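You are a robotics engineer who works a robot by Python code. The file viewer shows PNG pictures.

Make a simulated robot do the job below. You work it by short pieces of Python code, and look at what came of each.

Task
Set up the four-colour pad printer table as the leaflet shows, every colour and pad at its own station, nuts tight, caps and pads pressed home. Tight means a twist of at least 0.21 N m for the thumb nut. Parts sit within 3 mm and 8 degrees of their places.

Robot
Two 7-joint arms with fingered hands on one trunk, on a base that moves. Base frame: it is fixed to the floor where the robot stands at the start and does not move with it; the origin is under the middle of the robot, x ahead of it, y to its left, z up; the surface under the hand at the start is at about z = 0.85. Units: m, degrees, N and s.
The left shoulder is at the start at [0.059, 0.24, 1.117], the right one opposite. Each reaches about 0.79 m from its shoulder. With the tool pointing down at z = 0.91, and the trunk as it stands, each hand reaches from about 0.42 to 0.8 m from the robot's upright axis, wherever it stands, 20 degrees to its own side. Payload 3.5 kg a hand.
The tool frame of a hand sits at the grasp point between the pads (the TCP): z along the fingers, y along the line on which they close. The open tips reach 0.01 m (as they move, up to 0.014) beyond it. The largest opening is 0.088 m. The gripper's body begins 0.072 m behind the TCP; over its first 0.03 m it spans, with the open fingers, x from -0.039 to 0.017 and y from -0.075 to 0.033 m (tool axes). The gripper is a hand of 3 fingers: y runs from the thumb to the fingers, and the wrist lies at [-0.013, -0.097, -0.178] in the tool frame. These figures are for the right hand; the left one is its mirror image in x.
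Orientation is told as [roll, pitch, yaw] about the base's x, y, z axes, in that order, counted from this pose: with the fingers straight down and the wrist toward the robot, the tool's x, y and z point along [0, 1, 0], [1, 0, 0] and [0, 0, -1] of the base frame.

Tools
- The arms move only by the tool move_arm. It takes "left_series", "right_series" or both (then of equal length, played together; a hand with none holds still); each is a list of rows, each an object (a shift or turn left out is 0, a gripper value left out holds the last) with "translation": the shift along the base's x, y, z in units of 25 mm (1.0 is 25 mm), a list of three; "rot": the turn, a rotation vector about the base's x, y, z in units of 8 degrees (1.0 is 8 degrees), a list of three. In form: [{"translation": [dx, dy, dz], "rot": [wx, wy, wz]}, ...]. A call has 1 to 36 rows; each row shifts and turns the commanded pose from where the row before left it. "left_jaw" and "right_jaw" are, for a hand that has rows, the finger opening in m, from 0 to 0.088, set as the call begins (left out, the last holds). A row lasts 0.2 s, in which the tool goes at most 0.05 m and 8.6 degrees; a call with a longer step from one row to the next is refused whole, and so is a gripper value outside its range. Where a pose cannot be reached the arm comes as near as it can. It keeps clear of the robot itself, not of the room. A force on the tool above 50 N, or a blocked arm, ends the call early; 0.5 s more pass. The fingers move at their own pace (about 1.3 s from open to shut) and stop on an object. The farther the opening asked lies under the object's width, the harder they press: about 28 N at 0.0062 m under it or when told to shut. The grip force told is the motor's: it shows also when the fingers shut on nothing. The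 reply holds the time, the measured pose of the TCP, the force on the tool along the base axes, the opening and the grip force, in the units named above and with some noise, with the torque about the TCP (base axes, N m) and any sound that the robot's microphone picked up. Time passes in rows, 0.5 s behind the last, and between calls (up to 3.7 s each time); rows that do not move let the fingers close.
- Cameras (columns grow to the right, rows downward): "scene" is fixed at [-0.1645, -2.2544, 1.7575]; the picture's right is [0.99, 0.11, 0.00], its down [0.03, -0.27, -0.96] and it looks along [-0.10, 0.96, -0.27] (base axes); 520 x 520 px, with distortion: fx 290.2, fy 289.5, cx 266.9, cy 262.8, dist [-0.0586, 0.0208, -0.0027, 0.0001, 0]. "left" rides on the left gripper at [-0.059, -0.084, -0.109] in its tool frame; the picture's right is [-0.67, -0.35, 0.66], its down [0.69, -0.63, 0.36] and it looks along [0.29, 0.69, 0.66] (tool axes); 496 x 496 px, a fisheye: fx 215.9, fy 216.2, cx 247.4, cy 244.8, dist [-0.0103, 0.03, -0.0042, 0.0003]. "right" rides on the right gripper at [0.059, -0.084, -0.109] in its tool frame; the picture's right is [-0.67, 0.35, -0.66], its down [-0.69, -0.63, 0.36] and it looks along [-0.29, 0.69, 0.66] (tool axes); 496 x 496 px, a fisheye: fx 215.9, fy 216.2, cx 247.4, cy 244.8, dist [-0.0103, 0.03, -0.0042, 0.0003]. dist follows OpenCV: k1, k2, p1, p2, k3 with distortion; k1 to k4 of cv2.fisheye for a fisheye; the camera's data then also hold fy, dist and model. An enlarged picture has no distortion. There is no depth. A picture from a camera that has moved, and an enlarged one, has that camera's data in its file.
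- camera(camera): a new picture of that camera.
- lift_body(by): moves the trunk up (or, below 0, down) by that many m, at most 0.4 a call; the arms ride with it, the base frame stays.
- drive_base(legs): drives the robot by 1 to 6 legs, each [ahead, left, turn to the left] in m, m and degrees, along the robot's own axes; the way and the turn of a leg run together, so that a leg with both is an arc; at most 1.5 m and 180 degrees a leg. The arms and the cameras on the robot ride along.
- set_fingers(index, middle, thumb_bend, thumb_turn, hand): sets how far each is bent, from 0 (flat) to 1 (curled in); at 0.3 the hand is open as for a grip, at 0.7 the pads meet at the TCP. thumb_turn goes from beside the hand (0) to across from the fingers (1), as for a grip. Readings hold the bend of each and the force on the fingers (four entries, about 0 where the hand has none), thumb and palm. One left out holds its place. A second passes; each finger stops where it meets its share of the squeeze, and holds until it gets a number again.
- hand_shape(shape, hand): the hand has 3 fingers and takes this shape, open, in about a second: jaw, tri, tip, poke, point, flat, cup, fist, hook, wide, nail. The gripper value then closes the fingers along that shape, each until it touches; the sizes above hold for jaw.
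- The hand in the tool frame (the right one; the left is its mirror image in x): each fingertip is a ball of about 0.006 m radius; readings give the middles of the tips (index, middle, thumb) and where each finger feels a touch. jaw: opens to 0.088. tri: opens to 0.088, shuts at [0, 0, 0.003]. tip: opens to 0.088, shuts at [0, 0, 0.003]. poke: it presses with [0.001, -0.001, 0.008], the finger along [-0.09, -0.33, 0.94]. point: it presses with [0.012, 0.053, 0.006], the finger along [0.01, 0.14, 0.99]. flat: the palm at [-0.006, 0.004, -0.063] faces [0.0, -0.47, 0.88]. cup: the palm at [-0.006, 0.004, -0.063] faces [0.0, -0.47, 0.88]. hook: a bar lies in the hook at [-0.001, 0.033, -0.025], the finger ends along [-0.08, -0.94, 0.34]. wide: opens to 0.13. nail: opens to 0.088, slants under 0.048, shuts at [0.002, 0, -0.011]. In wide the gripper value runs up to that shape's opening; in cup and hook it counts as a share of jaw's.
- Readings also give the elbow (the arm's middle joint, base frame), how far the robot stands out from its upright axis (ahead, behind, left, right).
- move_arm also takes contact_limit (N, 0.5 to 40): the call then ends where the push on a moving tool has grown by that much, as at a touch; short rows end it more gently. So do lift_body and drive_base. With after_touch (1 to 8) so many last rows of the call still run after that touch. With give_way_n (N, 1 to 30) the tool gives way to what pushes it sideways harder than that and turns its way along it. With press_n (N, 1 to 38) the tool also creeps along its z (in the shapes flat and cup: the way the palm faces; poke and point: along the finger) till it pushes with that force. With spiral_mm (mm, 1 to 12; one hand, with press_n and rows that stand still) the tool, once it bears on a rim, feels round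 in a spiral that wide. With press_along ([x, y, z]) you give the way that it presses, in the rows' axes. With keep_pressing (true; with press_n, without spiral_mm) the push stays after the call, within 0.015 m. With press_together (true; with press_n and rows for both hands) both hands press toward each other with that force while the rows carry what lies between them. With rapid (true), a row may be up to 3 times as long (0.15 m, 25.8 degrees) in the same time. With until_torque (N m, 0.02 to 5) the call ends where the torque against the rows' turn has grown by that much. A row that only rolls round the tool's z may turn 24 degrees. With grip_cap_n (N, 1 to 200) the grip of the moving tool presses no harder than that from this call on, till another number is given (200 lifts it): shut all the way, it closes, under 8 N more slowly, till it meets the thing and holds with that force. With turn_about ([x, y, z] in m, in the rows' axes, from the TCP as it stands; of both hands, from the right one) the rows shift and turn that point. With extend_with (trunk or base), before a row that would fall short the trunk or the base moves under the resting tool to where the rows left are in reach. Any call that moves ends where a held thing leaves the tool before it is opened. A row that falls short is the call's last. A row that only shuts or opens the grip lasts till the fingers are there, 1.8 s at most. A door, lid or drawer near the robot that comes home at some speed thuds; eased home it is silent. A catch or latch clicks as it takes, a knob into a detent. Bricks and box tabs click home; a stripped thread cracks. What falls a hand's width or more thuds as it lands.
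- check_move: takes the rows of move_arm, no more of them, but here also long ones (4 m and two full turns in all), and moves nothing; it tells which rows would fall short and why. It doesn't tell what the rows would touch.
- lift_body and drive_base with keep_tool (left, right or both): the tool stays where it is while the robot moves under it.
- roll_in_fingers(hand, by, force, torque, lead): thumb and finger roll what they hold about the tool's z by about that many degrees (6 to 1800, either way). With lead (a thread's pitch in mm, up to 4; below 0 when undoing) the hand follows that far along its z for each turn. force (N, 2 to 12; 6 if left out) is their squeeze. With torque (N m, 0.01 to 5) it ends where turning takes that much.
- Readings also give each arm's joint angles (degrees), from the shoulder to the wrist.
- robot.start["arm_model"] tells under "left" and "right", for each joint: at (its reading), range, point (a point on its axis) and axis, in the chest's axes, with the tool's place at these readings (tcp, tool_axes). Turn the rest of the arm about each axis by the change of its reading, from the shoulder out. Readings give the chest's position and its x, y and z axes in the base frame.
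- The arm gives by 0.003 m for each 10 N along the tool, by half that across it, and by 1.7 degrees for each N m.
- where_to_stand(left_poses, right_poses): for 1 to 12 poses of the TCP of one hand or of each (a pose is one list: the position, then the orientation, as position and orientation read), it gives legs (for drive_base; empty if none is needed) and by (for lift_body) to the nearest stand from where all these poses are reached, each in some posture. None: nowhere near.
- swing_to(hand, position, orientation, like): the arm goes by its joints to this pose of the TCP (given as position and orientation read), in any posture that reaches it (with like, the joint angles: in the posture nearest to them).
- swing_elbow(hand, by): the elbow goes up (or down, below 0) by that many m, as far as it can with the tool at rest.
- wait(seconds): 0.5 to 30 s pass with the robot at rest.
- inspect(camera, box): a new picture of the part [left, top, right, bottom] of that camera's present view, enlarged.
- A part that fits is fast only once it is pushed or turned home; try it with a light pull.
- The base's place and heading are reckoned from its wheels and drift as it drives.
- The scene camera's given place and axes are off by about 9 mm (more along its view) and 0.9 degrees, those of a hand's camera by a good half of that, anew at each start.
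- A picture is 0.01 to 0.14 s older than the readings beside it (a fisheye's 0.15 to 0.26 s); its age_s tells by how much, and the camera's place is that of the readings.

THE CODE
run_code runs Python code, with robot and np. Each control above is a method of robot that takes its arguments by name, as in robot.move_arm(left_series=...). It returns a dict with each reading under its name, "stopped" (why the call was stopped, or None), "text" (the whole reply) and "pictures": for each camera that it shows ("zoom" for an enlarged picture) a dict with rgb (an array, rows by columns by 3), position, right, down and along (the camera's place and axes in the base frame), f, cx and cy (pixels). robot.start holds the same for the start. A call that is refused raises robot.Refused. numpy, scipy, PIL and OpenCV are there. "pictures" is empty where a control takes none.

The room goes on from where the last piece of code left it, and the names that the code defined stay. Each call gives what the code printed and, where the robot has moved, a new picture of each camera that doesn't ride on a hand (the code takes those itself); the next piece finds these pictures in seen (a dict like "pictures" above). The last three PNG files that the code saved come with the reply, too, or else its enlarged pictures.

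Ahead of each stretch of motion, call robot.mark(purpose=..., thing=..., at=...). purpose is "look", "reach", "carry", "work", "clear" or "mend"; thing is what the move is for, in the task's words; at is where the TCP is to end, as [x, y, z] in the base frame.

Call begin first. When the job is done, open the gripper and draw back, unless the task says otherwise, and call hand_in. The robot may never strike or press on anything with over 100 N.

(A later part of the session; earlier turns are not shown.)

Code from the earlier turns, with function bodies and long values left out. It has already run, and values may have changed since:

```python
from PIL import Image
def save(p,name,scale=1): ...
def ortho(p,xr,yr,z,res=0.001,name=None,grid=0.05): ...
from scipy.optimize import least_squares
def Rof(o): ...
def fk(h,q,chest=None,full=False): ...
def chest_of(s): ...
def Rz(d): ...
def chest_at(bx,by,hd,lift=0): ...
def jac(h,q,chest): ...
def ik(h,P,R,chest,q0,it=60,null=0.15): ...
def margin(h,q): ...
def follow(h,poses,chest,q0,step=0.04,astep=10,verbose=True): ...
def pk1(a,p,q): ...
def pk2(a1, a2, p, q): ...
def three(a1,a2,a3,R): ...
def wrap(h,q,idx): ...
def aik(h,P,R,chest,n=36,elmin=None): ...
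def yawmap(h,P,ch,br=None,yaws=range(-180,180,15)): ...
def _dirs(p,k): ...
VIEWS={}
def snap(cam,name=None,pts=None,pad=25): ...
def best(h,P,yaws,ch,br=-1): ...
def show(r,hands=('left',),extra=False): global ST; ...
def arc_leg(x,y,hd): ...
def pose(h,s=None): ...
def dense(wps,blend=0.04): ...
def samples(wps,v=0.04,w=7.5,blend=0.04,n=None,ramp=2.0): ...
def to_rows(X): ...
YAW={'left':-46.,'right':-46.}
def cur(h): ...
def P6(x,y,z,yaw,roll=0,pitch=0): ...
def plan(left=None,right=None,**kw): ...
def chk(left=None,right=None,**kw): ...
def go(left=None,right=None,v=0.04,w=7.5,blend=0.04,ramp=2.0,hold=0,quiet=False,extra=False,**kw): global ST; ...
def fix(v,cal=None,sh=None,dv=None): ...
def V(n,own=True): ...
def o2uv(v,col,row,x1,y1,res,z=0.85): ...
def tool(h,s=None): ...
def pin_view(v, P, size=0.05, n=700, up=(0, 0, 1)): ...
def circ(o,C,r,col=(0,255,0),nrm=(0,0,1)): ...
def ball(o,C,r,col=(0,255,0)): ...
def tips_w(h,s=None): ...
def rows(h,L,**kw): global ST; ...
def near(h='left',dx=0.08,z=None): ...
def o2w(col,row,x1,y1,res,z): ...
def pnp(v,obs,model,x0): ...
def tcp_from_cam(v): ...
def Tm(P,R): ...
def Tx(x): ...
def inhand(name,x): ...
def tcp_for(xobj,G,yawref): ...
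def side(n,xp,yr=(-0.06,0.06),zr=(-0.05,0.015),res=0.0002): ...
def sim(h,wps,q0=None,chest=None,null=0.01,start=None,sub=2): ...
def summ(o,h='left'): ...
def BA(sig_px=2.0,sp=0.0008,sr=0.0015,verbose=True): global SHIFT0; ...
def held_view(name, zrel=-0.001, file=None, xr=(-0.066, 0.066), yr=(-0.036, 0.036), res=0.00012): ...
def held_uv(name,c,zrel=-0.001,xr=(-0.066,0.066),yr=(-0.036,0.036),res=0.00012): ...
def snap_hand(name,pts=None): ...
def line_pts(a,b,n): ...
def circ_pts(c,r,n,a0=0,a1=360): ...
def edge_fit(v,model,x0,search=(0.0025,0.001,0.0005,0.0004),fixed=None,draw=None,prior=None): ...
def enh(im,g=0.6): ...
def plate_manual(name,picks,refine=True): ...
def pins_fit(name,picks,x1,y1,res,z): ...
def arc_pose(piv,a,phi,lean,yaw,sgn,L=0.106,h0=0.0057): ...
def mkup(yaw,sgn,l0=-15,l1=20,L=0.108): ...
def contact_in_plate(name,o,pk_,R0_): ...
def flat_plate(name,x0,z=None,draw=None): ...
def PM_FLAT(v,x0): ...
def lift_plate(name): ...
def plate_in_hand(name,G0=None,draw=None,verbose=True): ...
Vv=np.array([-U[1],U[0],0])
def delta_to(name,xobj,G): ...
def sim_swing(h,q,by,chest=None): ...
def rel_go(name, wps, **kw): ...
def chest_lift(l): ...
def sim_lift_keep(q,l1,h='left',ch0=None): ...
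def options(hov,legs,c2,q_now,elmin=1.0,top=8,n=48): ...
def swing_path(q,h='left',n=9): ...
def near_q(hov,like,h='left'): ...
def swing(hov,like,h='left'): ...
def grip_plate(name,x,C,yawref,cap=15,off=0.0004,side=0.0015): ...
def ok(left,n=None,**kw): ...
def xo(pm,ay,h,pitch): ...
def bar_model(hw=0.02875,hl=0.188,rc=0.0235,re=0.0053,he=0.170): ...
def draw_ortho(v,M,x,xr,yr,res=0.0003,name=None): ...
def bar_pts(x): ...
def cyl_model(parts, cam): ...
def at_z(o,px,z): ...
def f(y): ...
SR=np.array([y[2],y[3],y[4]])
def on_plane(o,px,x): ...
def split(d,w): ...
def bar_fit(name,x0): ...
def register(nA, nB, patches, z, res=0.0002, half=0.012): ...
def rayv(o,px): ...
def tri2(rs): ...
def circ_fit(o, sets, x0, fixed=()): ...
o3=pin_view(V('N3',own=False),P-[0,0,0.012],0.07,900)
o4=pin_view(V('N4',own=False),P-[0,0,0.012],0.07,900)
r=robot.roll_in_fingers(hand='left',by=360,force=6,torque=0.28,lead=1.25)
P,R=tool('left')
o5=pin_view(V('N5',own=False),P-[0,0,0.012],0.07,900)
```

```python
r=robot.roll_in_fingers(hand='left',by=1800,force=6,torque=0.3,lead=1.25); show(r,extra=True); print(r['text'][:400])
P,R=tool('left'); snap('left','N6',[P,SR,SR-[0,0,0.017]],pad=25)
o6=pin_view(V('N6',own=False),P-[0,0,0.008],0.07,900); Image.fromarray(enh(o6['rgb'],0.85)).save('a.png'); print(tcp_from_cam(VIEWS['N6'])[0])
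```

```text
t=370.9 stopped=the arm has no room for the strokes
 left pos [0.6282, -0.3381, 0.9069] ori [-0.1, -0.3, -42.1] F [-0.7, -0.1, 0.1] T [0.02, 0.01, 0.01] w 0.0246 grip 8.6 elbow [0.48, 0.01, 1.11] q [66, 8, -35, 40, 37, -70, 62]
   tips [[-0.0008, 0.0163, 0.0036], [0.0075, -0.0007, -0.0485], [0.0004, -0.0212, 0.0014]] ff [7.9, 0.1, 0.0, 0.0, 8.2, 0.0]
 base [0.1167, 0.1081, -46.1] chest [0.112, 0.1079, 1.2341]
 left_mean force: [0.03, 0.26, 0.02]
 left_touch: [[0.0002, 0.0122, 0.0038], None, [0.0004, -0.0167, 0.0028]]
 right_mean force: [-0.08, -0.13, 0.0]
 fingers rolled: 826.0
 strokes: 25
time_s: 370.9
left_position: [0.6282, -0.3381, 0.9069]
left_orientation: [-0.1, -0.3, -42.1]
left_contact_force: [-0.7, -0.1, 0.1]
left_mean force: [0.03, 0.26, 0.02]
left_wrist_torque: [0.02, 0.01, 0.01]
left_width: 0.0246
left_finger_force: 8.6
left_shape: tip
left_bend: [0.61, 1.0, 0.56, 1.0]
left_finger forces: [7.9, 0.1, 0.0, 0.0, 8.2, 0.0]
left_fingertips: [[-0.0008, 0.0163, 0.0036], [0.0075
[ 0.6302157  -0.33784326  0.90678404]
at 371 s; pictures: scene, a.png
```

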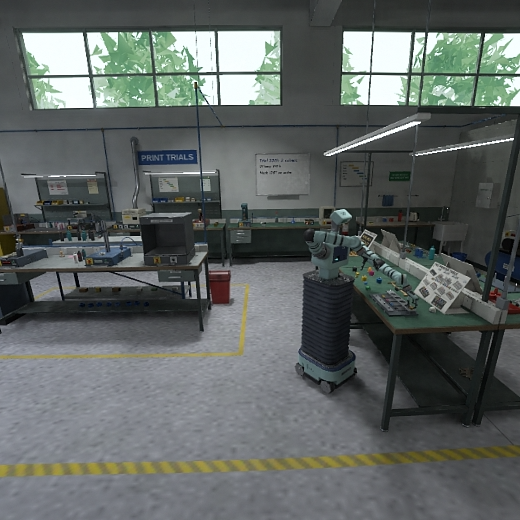

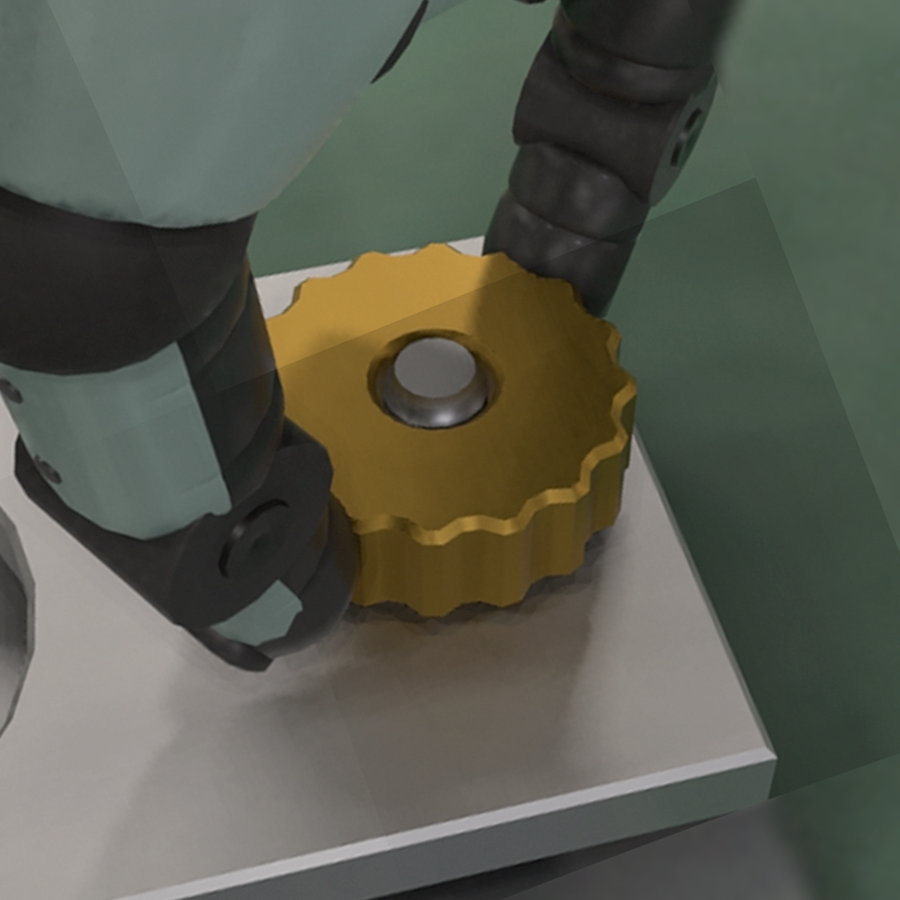

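```python
xn,e=circ_fit(o6,[(0,0,[(435,380)]),(0.0151,-0.0006,[(438,243),(371,252),(302,280),(617,328),(636,385),(622,441),(583,497),(514,532),(436,544)])],[*P,0,0],fixed=(3,4)); print(xn.round(4),e)
Pc,Rc=tcp_from_cam(VIEWS['N6']); off=xn[:3]-Pc; print('nut top from TCP',off.round(4),(Rc.T@off).round(4))
r=rows('left',[[0,0,0]]*3,left_jaw=0.0,grip_cap_n=22)
def torq(n=12):
    T=[]; F=[]
    for i in range(n):
        r=robot.camera(camera='right'); T.append(r['left_wrist_torque']); F.append(r['left_contact_force'])
    return np.mean(T,0).round(3),np.std(T,0).round(3),np.mean(F,0).round(2),r['time_s']
print(torq())
```

```text
[ 0.6286 -0.337   0.9069  0.      0.    ] [-0.06 -0.09  0.05 -0.08  0.06  0.07  0.02 -0.24  0.12  0.01 -0.03]
nut top from TCP [-0.0017  0.0008  0.0001] [-0.0005 -0.0018 -0.0001]
t=371.9 stopped=None
 left pos [0.6279, -0.3386, 0.9069] ori [-0.1, -0.3, -42.2] F [-1.0, -0.3, 1.5] T [0.02, 0.02, -0.03] w 0.0202 grip 21.8 elbow [0.48, 0.02, 1.11] q [66, 8, -35, 39, 37, -70, 62]
   tips [[0.0003, 0.0157, 0.0029], [0.0075, -0.0007, -0.0485], [0.0004, -0.0212, 0.0014]] ff [20.4, 0.1, 0.1, 0.0, 21.5, 0.1]
 base [0.1166, 0.1081, -46.1] chest [0.1119, 0.1078, 1.2341]
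 left_mean force: [0.21, 0.47, 0.11]
 left_touch: [[0.0001, 0.0123, 0.0033], None, [-0.0001, -0.0165, 0.0022]]
 right_mean force: [-0.22, -0.03, -0.2]
 left joints allow a turn about the tool's z of: [40.0, -20.0]
Traceback (most recent call last):
  File "code143", line 9, in <module>
    print(torq())
          ~~~~^^
  File "code143", line 7, in torq
    r=robot.camera(camera='right'); T.append(r['left_wrist_torque']); F.append(r['left_contact_force'])
                                             ~^^^^^^^^^^^^^^^^^^^^^
KeyError: 'left_wrist_torque'
at 372 s; pictures: scene
```

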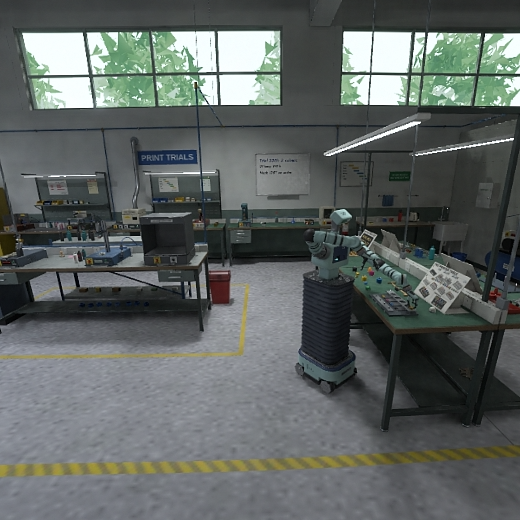

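```python
r=rows('left',[[0,0,0,0,0,-3]]*12+[[0,0,0]],until_torque=0.3,turn_about=[-0.0017,0.0008,0.0])
P,R=tool('left'); snap('left','N7',[P],pad=25)
o7=pin_view(V('N7',own=False),P-[0,0,0.008],0.07,900); Image.fromarray(enh(o7['rgb'],0.85)).save('a.png'); print(tcp_from_cam(VIEWS['N7'])[0])
i1=ortho(V('N6',own=False),(0.608,0.65),(-0.358,-0.316),0.9069,res=0.00007,grid=0.01); i2=ortho(V('N7',own=False),(0.608,0.65),(-0.358,-0.316),0.9069,res=0.00007,grid=0.01); Image.fromarray(np.hstack([i1,i2])).save('b.png')
```

```text
t=376.0 stopped=None
 left pos [0.6295, -0.3399, 0.9067] ori [-0.1, -0.3, -77.9] F [-1.6, 0.8, 0.6] T [0.04, 0.03, 0.26] w 0.0201 grip 22.0 elbow [0.5, 0.02, 1.12] q [67, 10, -30, 32, 63, -59, 4]
   tips [[0.0003, 0.0157, 0.0029], [0.0071, -0.0015, -0.0497], [-0.0025, -0.0197, 0.0018]] ff [21.9, 0.1, 0.1, 0.0, 23.2, 0.0]
 base [0.1166, 0.1081, -46.1] chest [0.1115, 0.1083, 1.2341]
 left_touch: [[-0.0001, 0.0135, 0.0025], None, [-0.0012, -0.0171, 0.0021]]
 left joints allow a turn about the tool's z of: [0.0, -50.0]
[ 0.62944596 -0.33740576  0.90740298]
at 376 s; pictures: scene, a.png, b.png
```

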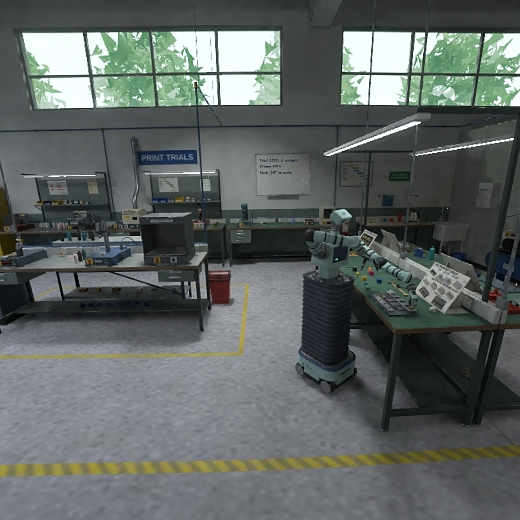

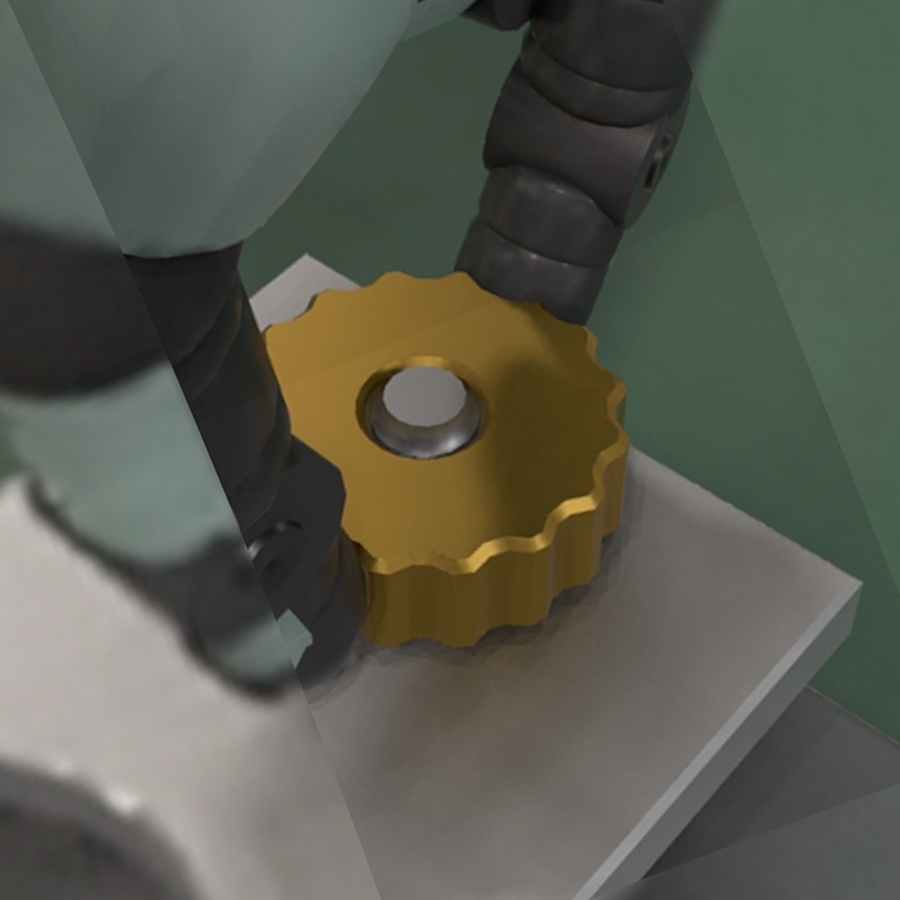

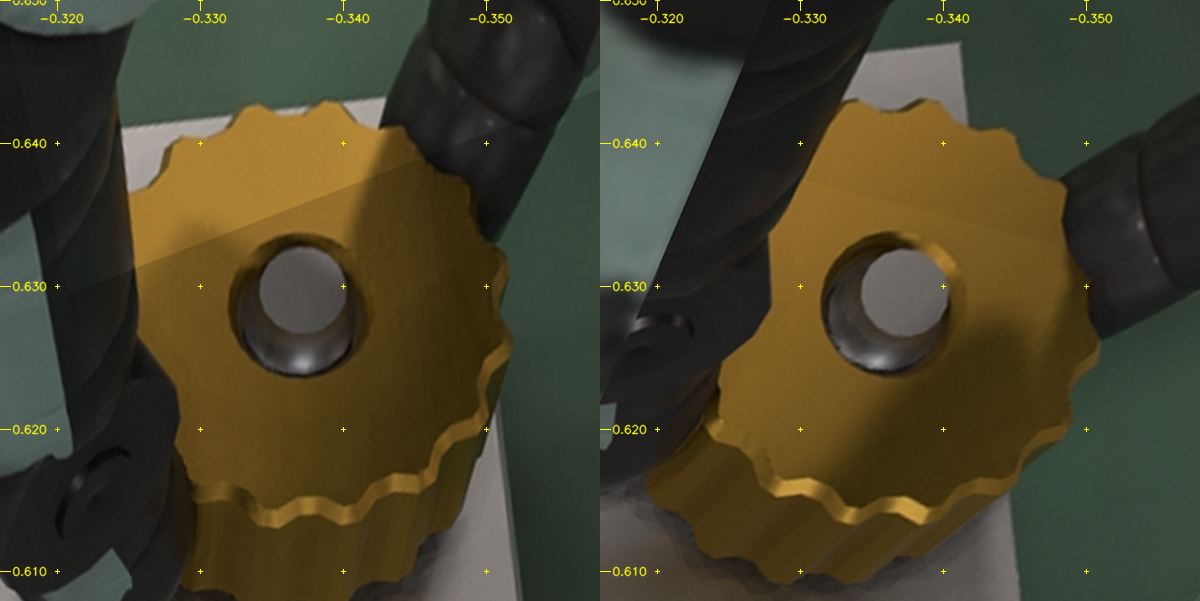

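```python
for i in range(4):
    r=robot.wait(seconds=0.5); ST=r; print(r['time_s'],r['left_wrist_torque'],r['left_mean force'],r['left_fingertips'],r['left_touch'])
```

```text
376.5 [-0.02, 0.04, 0.07] [-1.58, 1.36, -0.08] [[-0.0005, 0.015, 0.0029], [0.0071, -0.0015, -0.0497], [0.0032, -0.0194, 0.0019]] [[-0.0007, 0.0122, 0.0039], None, [0.0025, -0.0161, 0.0023]]
377.0 [-0.01, -0.01, 0.0] [10.89, -11.34, 0.19] [[-0.0008, 0.0093, 0.0013], [0.0071, -0.0015, -0.0497], [0.0087, 0.004, -0.006]] [[-0.0024, 0.0068, 0.0025], None, [0.007, -0.0014, -0.0015]]
377.5 [-0.01, -0.06, 0.05] [12.92, -16.14, 0.17] [[-0.0008, 0.0093, 0.0013], [0.0071, -0.0015, -0.0497], [0.0056, 0.0073, -0.0067]] [[-0.0006, 0.0079, 0.0018], None, [0.0029, 0.0067, 0.0002]]
378.0 [-0.04, -0.03, 0.04] [10.93, -15.52, 0.74] [[-0.0011, 0.0106, 0.003], [0.0071, -0.0015, -0.0497], [0.0036, 0.007, -0.0061]] [[0.0003, 0.0081, 0.0019], None, [0.0017, 0.0078, 0.0001]]
at 378 s; pictures: scene
```

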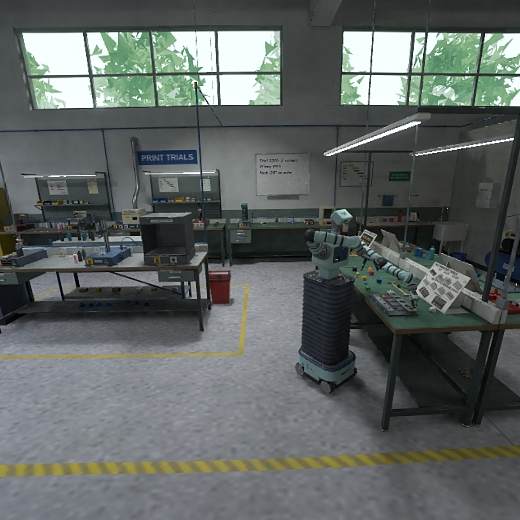

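```python
robot.mark(purpose='mend',thing='thumb nut',at=[0.629,-0.338,0.907])
r=rows('left',[[0,0,0]]*3,left_jaw=0.05)
c=cur('left'); print(c)
W=[P6(c[0]-0.0005,c[1]+0.001,0.925,-32)]
o=ok(W); print(o)
if o[0]:
    go(W,v=0.02,w=12,quiet=True) if False else go(W,v=0.02,quiet=True)
    r=robot.hand_shape(shape='jaw',hand='left'); show(r,extra=True)
    P,R=tool('left'); v=snap('left','N8',[P,SR,SR+Vv*0.06],pad=30); save(v,'b.png',0.33)
    ortho(V('N8',own=False),(0.608,0.65),(-0.358,-0.316),0.9069,res=0.00007,grid=0.01,name='a.png')
```

```text
t=380.0 stopped=None
 left pos [0.6304, -0.3401, 0.911] ori [0.0, -0.5, -78.1] F [-0.5, 0.0, 0.3] T [0.01, -0.01, 0.0] w 0.0506 grip 0.0 elbow [0.5, 0.02, 1.13] q [68, 10, -30, 32, 63, -59, 3]
   tips [[0.0002, 0.0311, 0.0033], [0.0069, -0.0036, -0.0391], [0.0003, -0.0316, 0.0024]] ff [0.1, 0.0, 0.0, 0.0, 0.1, 0.0]
 base [0.1167, 0.1081, -46.1] chest [0.1116, 0.1098, 1.2338]
 left_mean force: [2.2, -4.58, 0.82]
 right_mean force: [0.12, 0.27, 0.15]
 left joints allow a turn about the tool's z of: [0.0, -50.0]
[  0.6304  -0.3401   0.911    0.      -0.5    -78.1   ]
(True, 'every row is in reach')
t=383.0 stopped=None
 left pos [0.6272, -0.3382, 0.922] ori [-0.5, 0.5, -32.2] F [0.4, -0.3, -0.8] T [0.0, 0.03, -0.03] w 0.0789 grip 0.0 elbow [0.48, 0.0, 1.12] q [68, 5, -32, 37, 33, -77, 74]
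   tips [[-0.0054, 0.046, 0.003], [0.0091, 0.0445, 0.0037], [0.0003, -0.0496, 0.0014]] ff [0.0, 0.1, 0.1, 0.1, 0.0, 0.0]
 base [0.1167, 0.1081, -46.1] chest [0.1122, 0.109, 1.2332]
at 384 s; pictures: scene, b.png, a.png
```

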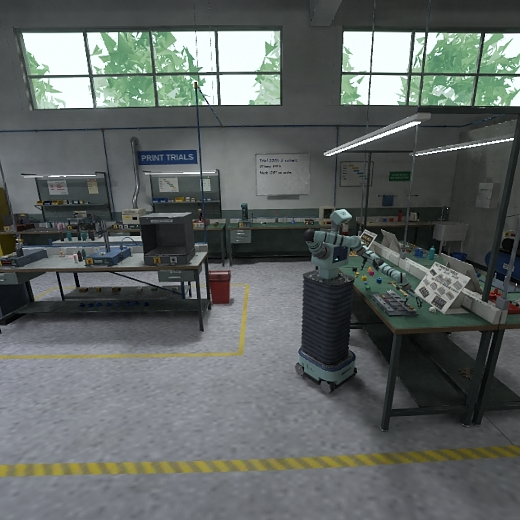

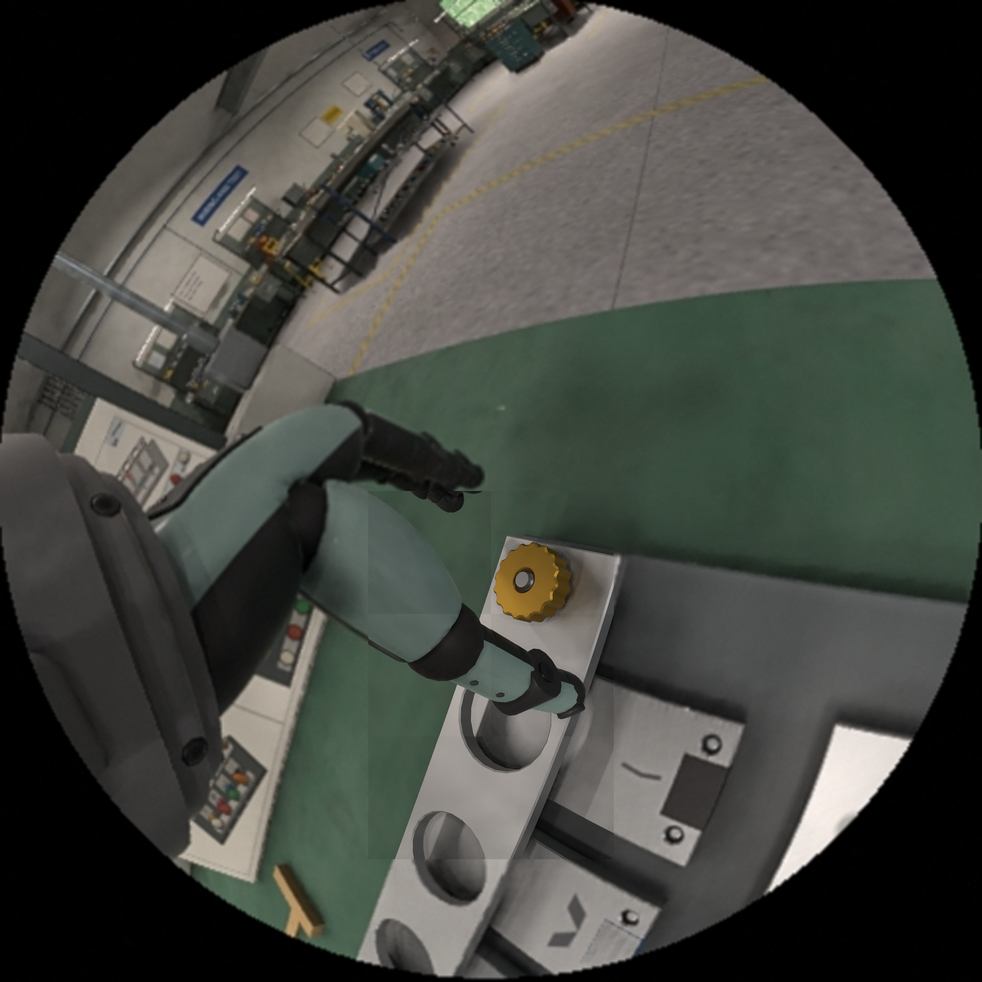

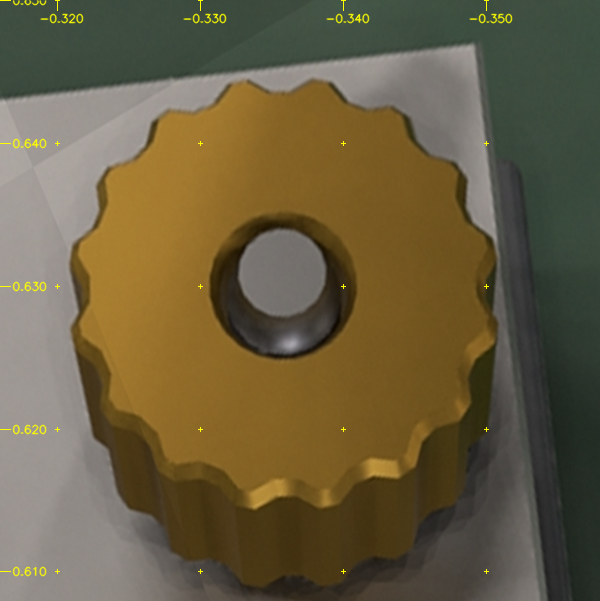

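```python
nc=np.array([0.630,-0.3358,0.9069]); R=Rof(np.array([0,0,-32.])); g=nc-R@[0.0012,-0.0015,0]
robot.mark(purpose='work',thing='thumb nut',at=[float(g[0]),float(g[1]),0.905])
rel_go('N8',[P6(g[0],g[1],0.905,-32)],v=0.006,left_jaw=0.044,quiet=True)
r=rows('left',[[0,0,0]]*5,left_jaw=0.0,grip_cap_n=20)
off=R@[0.0012,-0.0015,0]
if r['left_finger_force']>15:
    r=rows('left',[[0,0,0,0,0,-2.5]]*17,until_torque=0.32,turn_about=off.tolist())
    P,R=tool('left'); snap('left','N9',[P],pad=25)
    i1=ortho(V('N8',own=False),(0.608,0.65),(-0.358,-0.316),0.9069,res=0.00007,grid=0.01); i2=ortho(V('N9',own=False),(0.608,0.65),(-0.358,-0.316),0.9069,res=0.00007,grid=0.01); Image.fromarray(np.hstack([i1,i2])).save('b.png')
```

```text
t=388.5 stopped=None
 left pos [0.631, -0.3377, 0.9051] ori [0.2, -0.1, -31.8] F [1.0, -1.2, 0.4] T [-0.04, -0.05, -0.06] w 0.0167 grip 20.3 elbow [0.47, -0.0, 1.12] q [68, 4, -34, 33, 31, -73, 73]
   tips [[-0.0031, 0.0141, 0.0036], [0.01, 0.0116, 0.0035], [0.0011, -0.0218, 0.0017]] ff [15.1, 7.5, 0.0, 0.1, 18.9, 0.0]
 base [0.1166, 0.1081, -46.1] chest [0.1125, 0.1087, 1.2332]
 left_mean force: [0.74, -0.48, 0.02]
 left_touch: [[-0.0032, 0.0111, 0.0034], [0.008, 0.0079, 0.0029], [-0.0007, -0.0184, 0.0015]]
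 right_mean force: [0.04, 0.06, 0.02]
 left joints allow a turn about the tool's z of: [50.0, -10.0]
t=394.3 stopped=None
 left pos [0.632, -0.3392, 0.9042] ori [0.5, -0.4, -74.1] F [12.8, -9.9, -0.2] T [-0.06, 0.04, -0.02] w 0.0130 grip 20.1 elbow [0.5, 0.02, 1.12] q [66, 10, -30, 36, 57, -59, 11]
   tips [[-0.0082, 0.0129, 0.0047], [0.0095, 0.0095, 0.0032], [0.0115, -0.0073, -0.0017]] ff [13.8, 5.5, 0.1, 0.1, 15.7, 0.0]
 base [0.1168, 0.1081, -46.1] chest [0.1148, 0.1067, 1.2324]
 left_touch: [[-0.0075, 0.0095, 0.0043], [0.0059, 0.0053, 0.0018], [0.0096, -0.0067, -0.0027]]
 left joints allow a turn about the tool's z of: [10.0, -50.0]
at 394 s; pictures: scene, b.png
```

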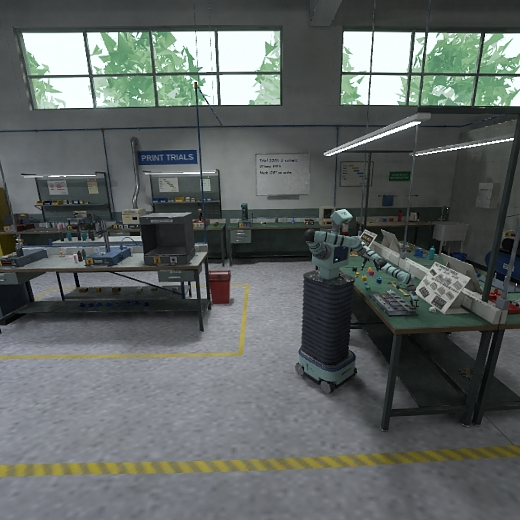

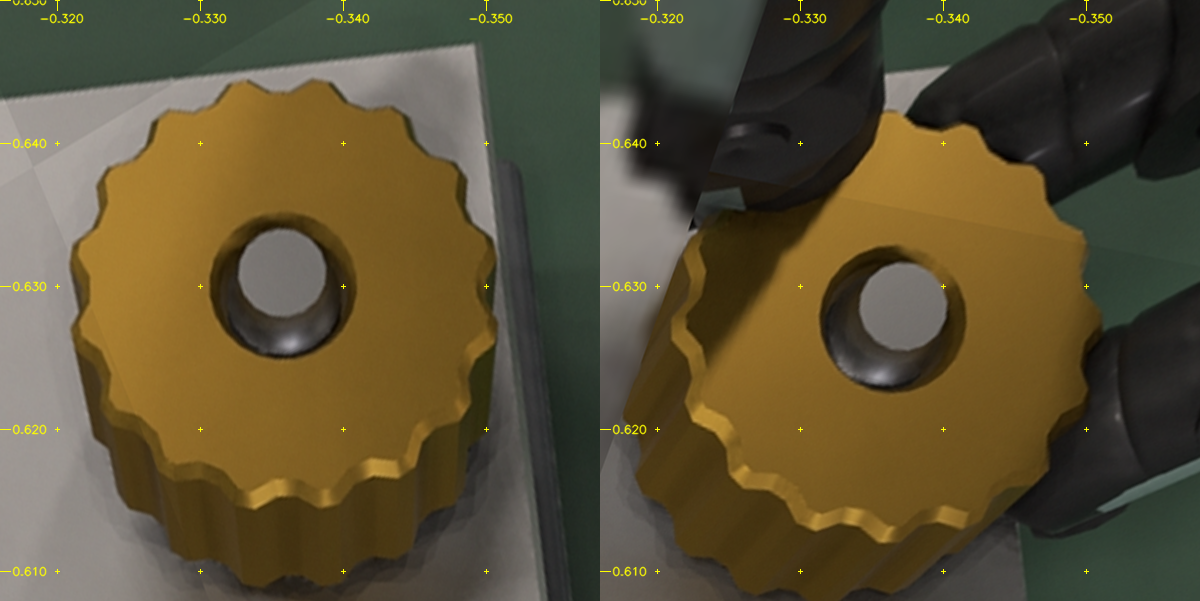

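```python
robot.mark(purpose='mend',thing='thumb nut',at=[0.63,-0.3375,0.904])
r=rows('left',[[0,0,0]]*3,left_jaw=0.046,quiet=True)
r=rows('left',[[-0.0003,0.0002,0,0,0,5],[-0.0005,0.0003,0,0,0,10],[-0.0005,0.0003,0,0,0,12],[-0.0004,0.0002,0,0,0,9],[0,0,0,0,0,4]]+[[0,0,0]]*2)
YAW['left']=-34
P,R=tool('left'); snap('left','N10',[P],pad=25)
ortho(V('N10',own=False),(0.608,0.65),(-0.358,-0.316),0.9069,res=0.00007,grid=0.01,name='a.png'); print(tcp_from_cam(VIEWS['N10'])[0])
```

```text
t=397.5 stopped=None
 left pos [0.6267, -0.3372, 0.9045] ori [0.3, -0.1, -34.4] F [0.2, -0.7, 0.1] T [0.03, 0.01, 0.0] w 0.0450 grip 0.1 elbow [0.47, 0.0, 1.12] q [67, 4, -32, 35, 31, -73, 70]
   tips [[-0.0041, 0.0287, 0.0034], [0.0093, 0.0289, 0.0028], [-0.0004, -0.03, 0.002]] ff [0.0, 0.0, 0.0, 0.0, 0.1, 0.0]
 base [0.1167, 0.1081, -46.1] chest [0.1124, 0.1092, 1.2338]
 left_mean force: [-0.08, 0.68, 0.0]
 right_mean force: [0.14, -0.2, 0.01]
 left joints allow a turn about the tool's z of: [50.0, -10.0]
[ 0.62727083 -0.33808154  0.90469872]
at 398 s; pictures: scene, a.png
```

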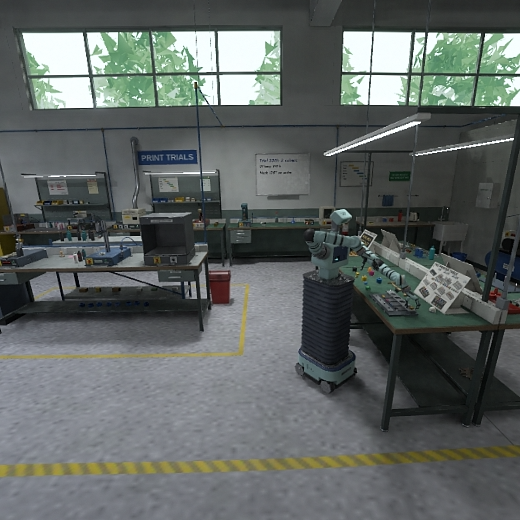

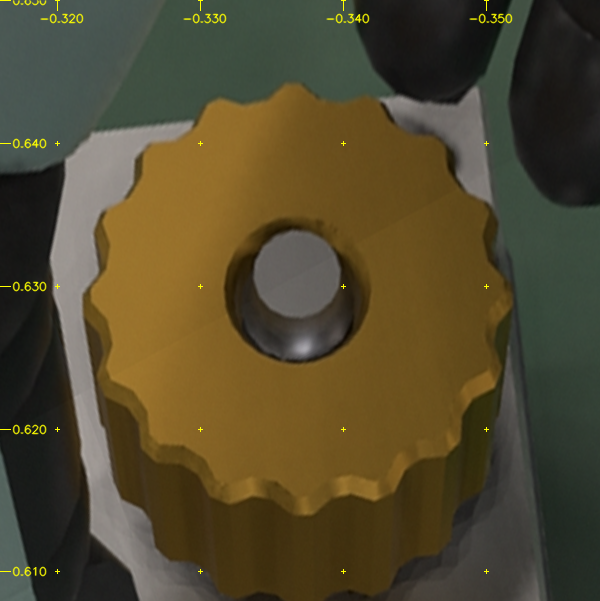

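```python
robot.mark(purpose='work',thing='thumb nut',at=[0.631,-0.340,0.904])
r=rows('left',[[0.0020,-0.0012,-0.0003],[0.0014,-0.0008,-0.0003],[0,0,0]],quiet=True)
r=rows('left',[[0,0,0]]*4,left_jaw=0.0,grip_cap_n=27)
t=r['left_touch']
if all(x is not None for x in t):
    T=np.array(t)[:,:2]; s=least_squares(lambda c:np.linalg.norm(T-c,axis=1)-0.0148,[0,0]); cc=s.x; print('centre by touch',cc.round(4))
    P,R=tool('left'); off=R@[cc[0],cc[1],0]
    for k in range(3):
        r=rows('left',[[0,0,0,0,0,-3.5]]*(4 if k==0 else 2),until_torque=0.34,turn_about=(tool('left')[1]@[cc[0],cc[1],0]).tolist())
        if r['stopped'] or r['left_wrist_torque'][2]>0.29 or np.hypot(*r['left_contact_force'][:2])>6: break
    r=rows('left',[[0,0,0]]*3,left_jaw=0.046)
P,R=tool('left'); snap('left','N11',[P],pad=25)
i1=ortho(V('N10',own=False),(0.608,0.65),(-0.358,-0.316),0.9069,res=0.00007,grid=0.01); i2=ortho(V('N11',own=False),(0.608,0.65),(-0.358,-0.316),0.9069,res=0.00007,grid=0.01); Image.fromarray(np.hstack([i1,i2])).save('b.png')
```

```text
t=400.3 stopped=None
 left pos [0.6281, -0.3406, 0.9033] ori [0.3, -0.1, -34.7] F [-0.7, -1.2, 0.4] T [0.0, -0.01, -0.01] w 0.0199 grip 19.4 elbow [0.47, 0.0, 1.12] q [68, 4, -32, 33, 31, -71, 69]
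   tips [[-0.0051, 0.0143, 0.0028], [0.0098, 0.0135, 0.0025], [-0.0003, -0.0218, 0.0017]] ff [10.4, 7.3, 0.0, 0.1, 17.6, 0.0]
 base [0.1166, 0.1081, -46.1] chest [0.1124, 0.1088, 1.2338]
 left_mean force: [0.2, -0.34, 0.02]
 left_touch: [[-0.0037, 0.0111, 0.0032], [0.0078, 0.0107, 0.0029], [0.0003, -0.0168, 0.0021]]
 right_mean force: [-0.27, -0.02, 0.11]
 left joints allow a turn about the tool's z of: [50.0, -10.0]
centre by touch [ 0.0017 -0.0025]
t=401.5 stopped=None
 left pos [0.629, -0.3398, 0.9034] ori [0.6, 0.0, -48.2] F [-1.8, 0.9, -0.4] T [0.0, -0.04, 0.12] w 0.0178 grip 27.3 elbow [0.48, 0.02, 1.11] q [65, 7, -32, 38, 37, -67, 52]
   tips [[-0.0027, 0.0143, 0.0023], [0.0086, 0.0129, 0.003], [-0.0041, -0.0205, 0.0014]] ff [16.7, 11.1, 0.1, 0.0, 27.4, 0.0]
 base [0.1166, 0.1082, -46.1] chest [0.1126, 0.109, 1.2338]
 left_touch: [[-0.0038, 0.0111, 0.0032], [0.0083, 0.0098, 0.0032], [-0.0026, -0.0164, 0.0018]]
 left joints allow a turn about the tool's z of: [30.0, -20.0]
t=403.0 stopped=None
 left pos [0.6288, -0.3397, 0.9035] ori [0.5, -0.4, -54.5] F [-1.5, 0.3, -0.4] T [0.0, 0.01, 0.32] w 0.0174 grip 26.6 elbow [0.49, 0.02, 1.1] q [64, 8, -31, 40, 41, -65, 43]
   tips [[-0.0036, 0.0152, 0.0033], [0.0099, 0.0127, 0.0024], [-0.0041, -0.0205, 0.0014]] ff [16.9, 14.0, 0.0, 0.0, 30.5, 0.0]
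 base [0.1166, 0.1081, -46.1] chest [0.1124, 0.1088, 1.2338]
 left_touch: [[-0.0023, 0.0126, 0.0029], [0.0081, 0.0103, 0.0032], [-0.0032, -0.0165, 0.0019]]
 left joints allow a turn about the tool's z of: [30.0, -30.0]
t=404.8 stopped=None
 left pos [0.6278, -0.3392, 0.9051] ori [0.4, -0.4, -55.5] F [0.1, -0.1, -0.4] T [-0.01, -0.02, 0.01] w 0.0458 grip 0.0 elbow [0.49, 0.02, 1.11] q [64, 8, -31, 40, 41, -64, 41]
   tips [[-0.0048, 0.0287, 0.004], [0.0104, 0.0285, 0.0028], [-0.0008, -0.0302, 0.0023]] ff [0.0, 0.0, 0.0, 0.0, 0.0, 0.1]
 base [0.1167, 0.1081, -46.1] chest [0.1125, 0.1091, 1.2338]
 left_mean force: [-0.33, 0.17, -0.56]
 right_mean force: [0.0, -0.09, -0.04]
 left joints allow a turn about the tool's z of: [30.0, -30.0]
at 405 s; pictures: scene, b.png
```

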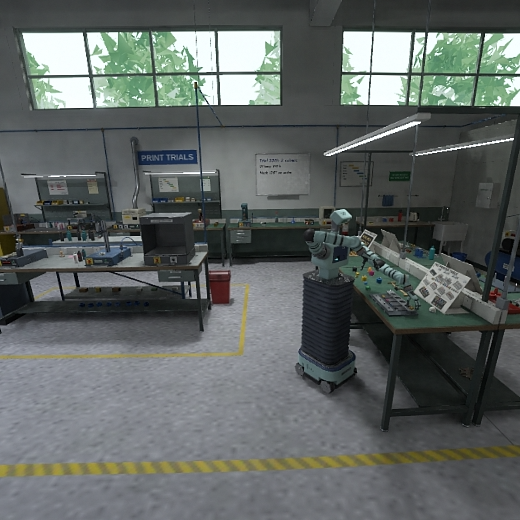

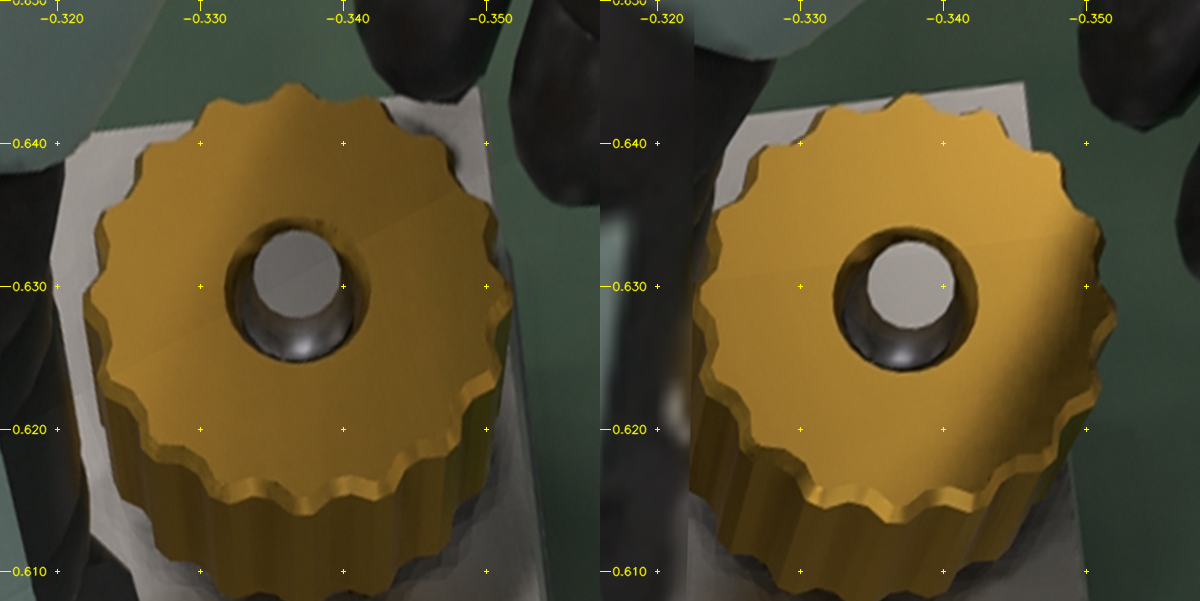

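```python
def leg(p0,p1,zc,up=0.035,via=None):
    # waypoints: up, across, down (poses of 6)
    p0=np.array(p0,float); p1=np.array(p1,float); d=p1-p0; L=np.linalg.norm(d[:2]); k=min(0.2,0.05/max(L,1e-3))
    a=p0+d*0.0; a[2]=min(zc,p0[2]+up)
    b=p0+d*k; b[2]=zc; c=p0+d*(1-k); c[2]=zc; e=p1.copy(); e[2]=min(zc,p1[2]+up)
    W=[a,b]
    if via is not None:
        m=p0+d*0.5; m[:2]=via; m[2]=zc; W.append(m)
    return W+[c,e,p1]
def ev(o):
    Q=np.array([p[1] for p in o]); E=np.array([p[2][3] for p in o])
    return dict(m=min(margin('left',x) for x in Q),err=max(p[3] for p in o),ez=E[:,2].min(),dq=np.abs(np.diff(Q,axis=0)).max(),travel=np.abs(np.diff(Q,axis=0)).sum(),q=Q[-1],E=E[-1])
def fmt(e): return 'm %3.0f err %.3f ez %.3f dq %2.0f trav %4.0f q %s E %s'%(e['m'],e['err'],e['ez'],e['dq'],e['travel'],e['q'].round(0),e['E'].round(2))
c=cur('left'); print(c)
for yw in (-150,-120,-90,-60,-30,0,30,60,90):
    W=leg(c,P6(0.42,0.48,0.8635,yw),0.96,via=(0.62,0.15)); o=sim('left',W,start=c); e=ev(o); print(yw,fmt(e))
    if e['m']>4 and e['err']<0.003:
        for y2 in (-80,-50,-20):
            o2=sim('left',leg(W[-1],P6(0.588,0.001,0.912,y2),0.96,via=(0.58,0.25)),q0=o[-1][1],start=W[-1]); print('     ->',y2,fmt(ev(o2)))
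```

```text
[  0.6278  -0.3392   0.9051   0.4     -0.4    -55.5   ]
-150 m   1 err 0.000 ez 1.035 dq  9 trav  748 q [ -55.   30.   43.  108.  137. -142.  -87.] E [0.23 0.52 1.11]
-120 m   1 err 0.000 ez 1.030 dq  9 trav  747 q [ -56.   23.   49.  105.  136. -129.  -78.] E [0.2  0.51 1.1 ]
-90 m   1 err 0.000 ez 1.023 dq  9 trav  748 q [ -56.   14.   56.  106.  131. -116.  -67.] E [0.17 0.48 1.09]
-60 m   1 err 0.000 ez 1.015 dq  9 trav  753 q [ -56.    3.   61.  111.  121. -100.  -54.] E [0.13 0.44 1.07]
-30 m   0 err 0.030 ez 1.005 dq 30 trav  887 q [-46. -12.  74. 119. 106. -96. -35.] E [0.11 0.37 1.03]
0 m   0 err 0.114 ez 0.992 dq 30 trav 1000 q [-43. -22.  76. 128.  84. -82. -14.] E [0.1  0.31 1.02]
30 m   1 err 0.334 ez 0.973 dq 30 trav  784 q [ -27.   42.    9.  143.   61. -140.  140.] E [0.37 0.47 1.04]
60 m   1 err 0.342 ez 0.948 dq 23 trav  573 q [ -27.   45.   49.  143.   77. -143.  127.] E [0.39 0.49 1.06]
90 m   1 err 0.096 ez 0.931 dq 29 trav  643 q [ -45.  -12.   46.  139.   32. -119.  121.] E [0.12 0.35 1.01]
at 405 s; pictures: none, as the robot has not moved
```

```python
import time
for yw in (-120,-90,-60):
    W=leg(c,P6(0.42,0.48,0.8635,yw),0.96,via=(0.62,0.15)); W2=leg(W[-1],P6(0.588,0.001,0.912,-60),0.96,via=(0.58,0.25)); print(yw,ok(W+W2))
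t0=time.time(); o=sim('left',W,start=c); print(time.time()-t0,len(o))
for p in o[::5]: print(p[0][:3].round(2),p[1].round(0),p[2][3].round(2))
```

```text
-120 (True, 'every row is in reach')
-90 (True, 'every row is in reach')
-60 (True, 'every row is in reach')
0.2615797519683838 51
[ 0.63 -0.34  0.91] [ 65.   8. -31.  40.  42. -65.  41.] [0.49 0.02 1.11]
[ 0.62 -0.28  0.96] [ 52.  17. -26.  75.  48. -90.  52.] [0.52 0.09 1.07]
[ 0.62 -0.18  0.96] [  38.   27.  -21.   99.   56. -100.   56.] [0.53 0.17 1.03]
[ 0.62 -0.08  0.96] [  24.   37.  -14.  116.   63. -103.   55.] [0.52 0.27 1.02]
[0.62 0.02 0.96] [  7.  46.  -1. 127.  71. -98.  49.] [0.5  0.36 1.03]
[0.62 0.12 0.96] [-14.  50.  17. 132.  78. -89.  34.] [0.44 0.45 1.05]
[0.58 0.21 0.96] [-35.  43.  33. 139.  87. -83.  18.] [0.35 0.5  1.07]
[0.53 0.29 0.96] [-53.  30.  46. 142.  99. -79.  -4.] [0.24 0.52 1.1 ]
[0.47 0.37 0.96] [-65.  16.  55. 137. 115. -82. -28.] [0.15 0.5  1.13]
[0.43 0.45 0.93] [-64.   6.  61. 124. 126. -97. -44.] [0.11 0.46 1.11]
[0.42 0.48 0.86] [ -56.    3.   61.  111.  121. -100.  -54.] [0.13 0.44 1.07]
at 405 s; pictures: scene
```

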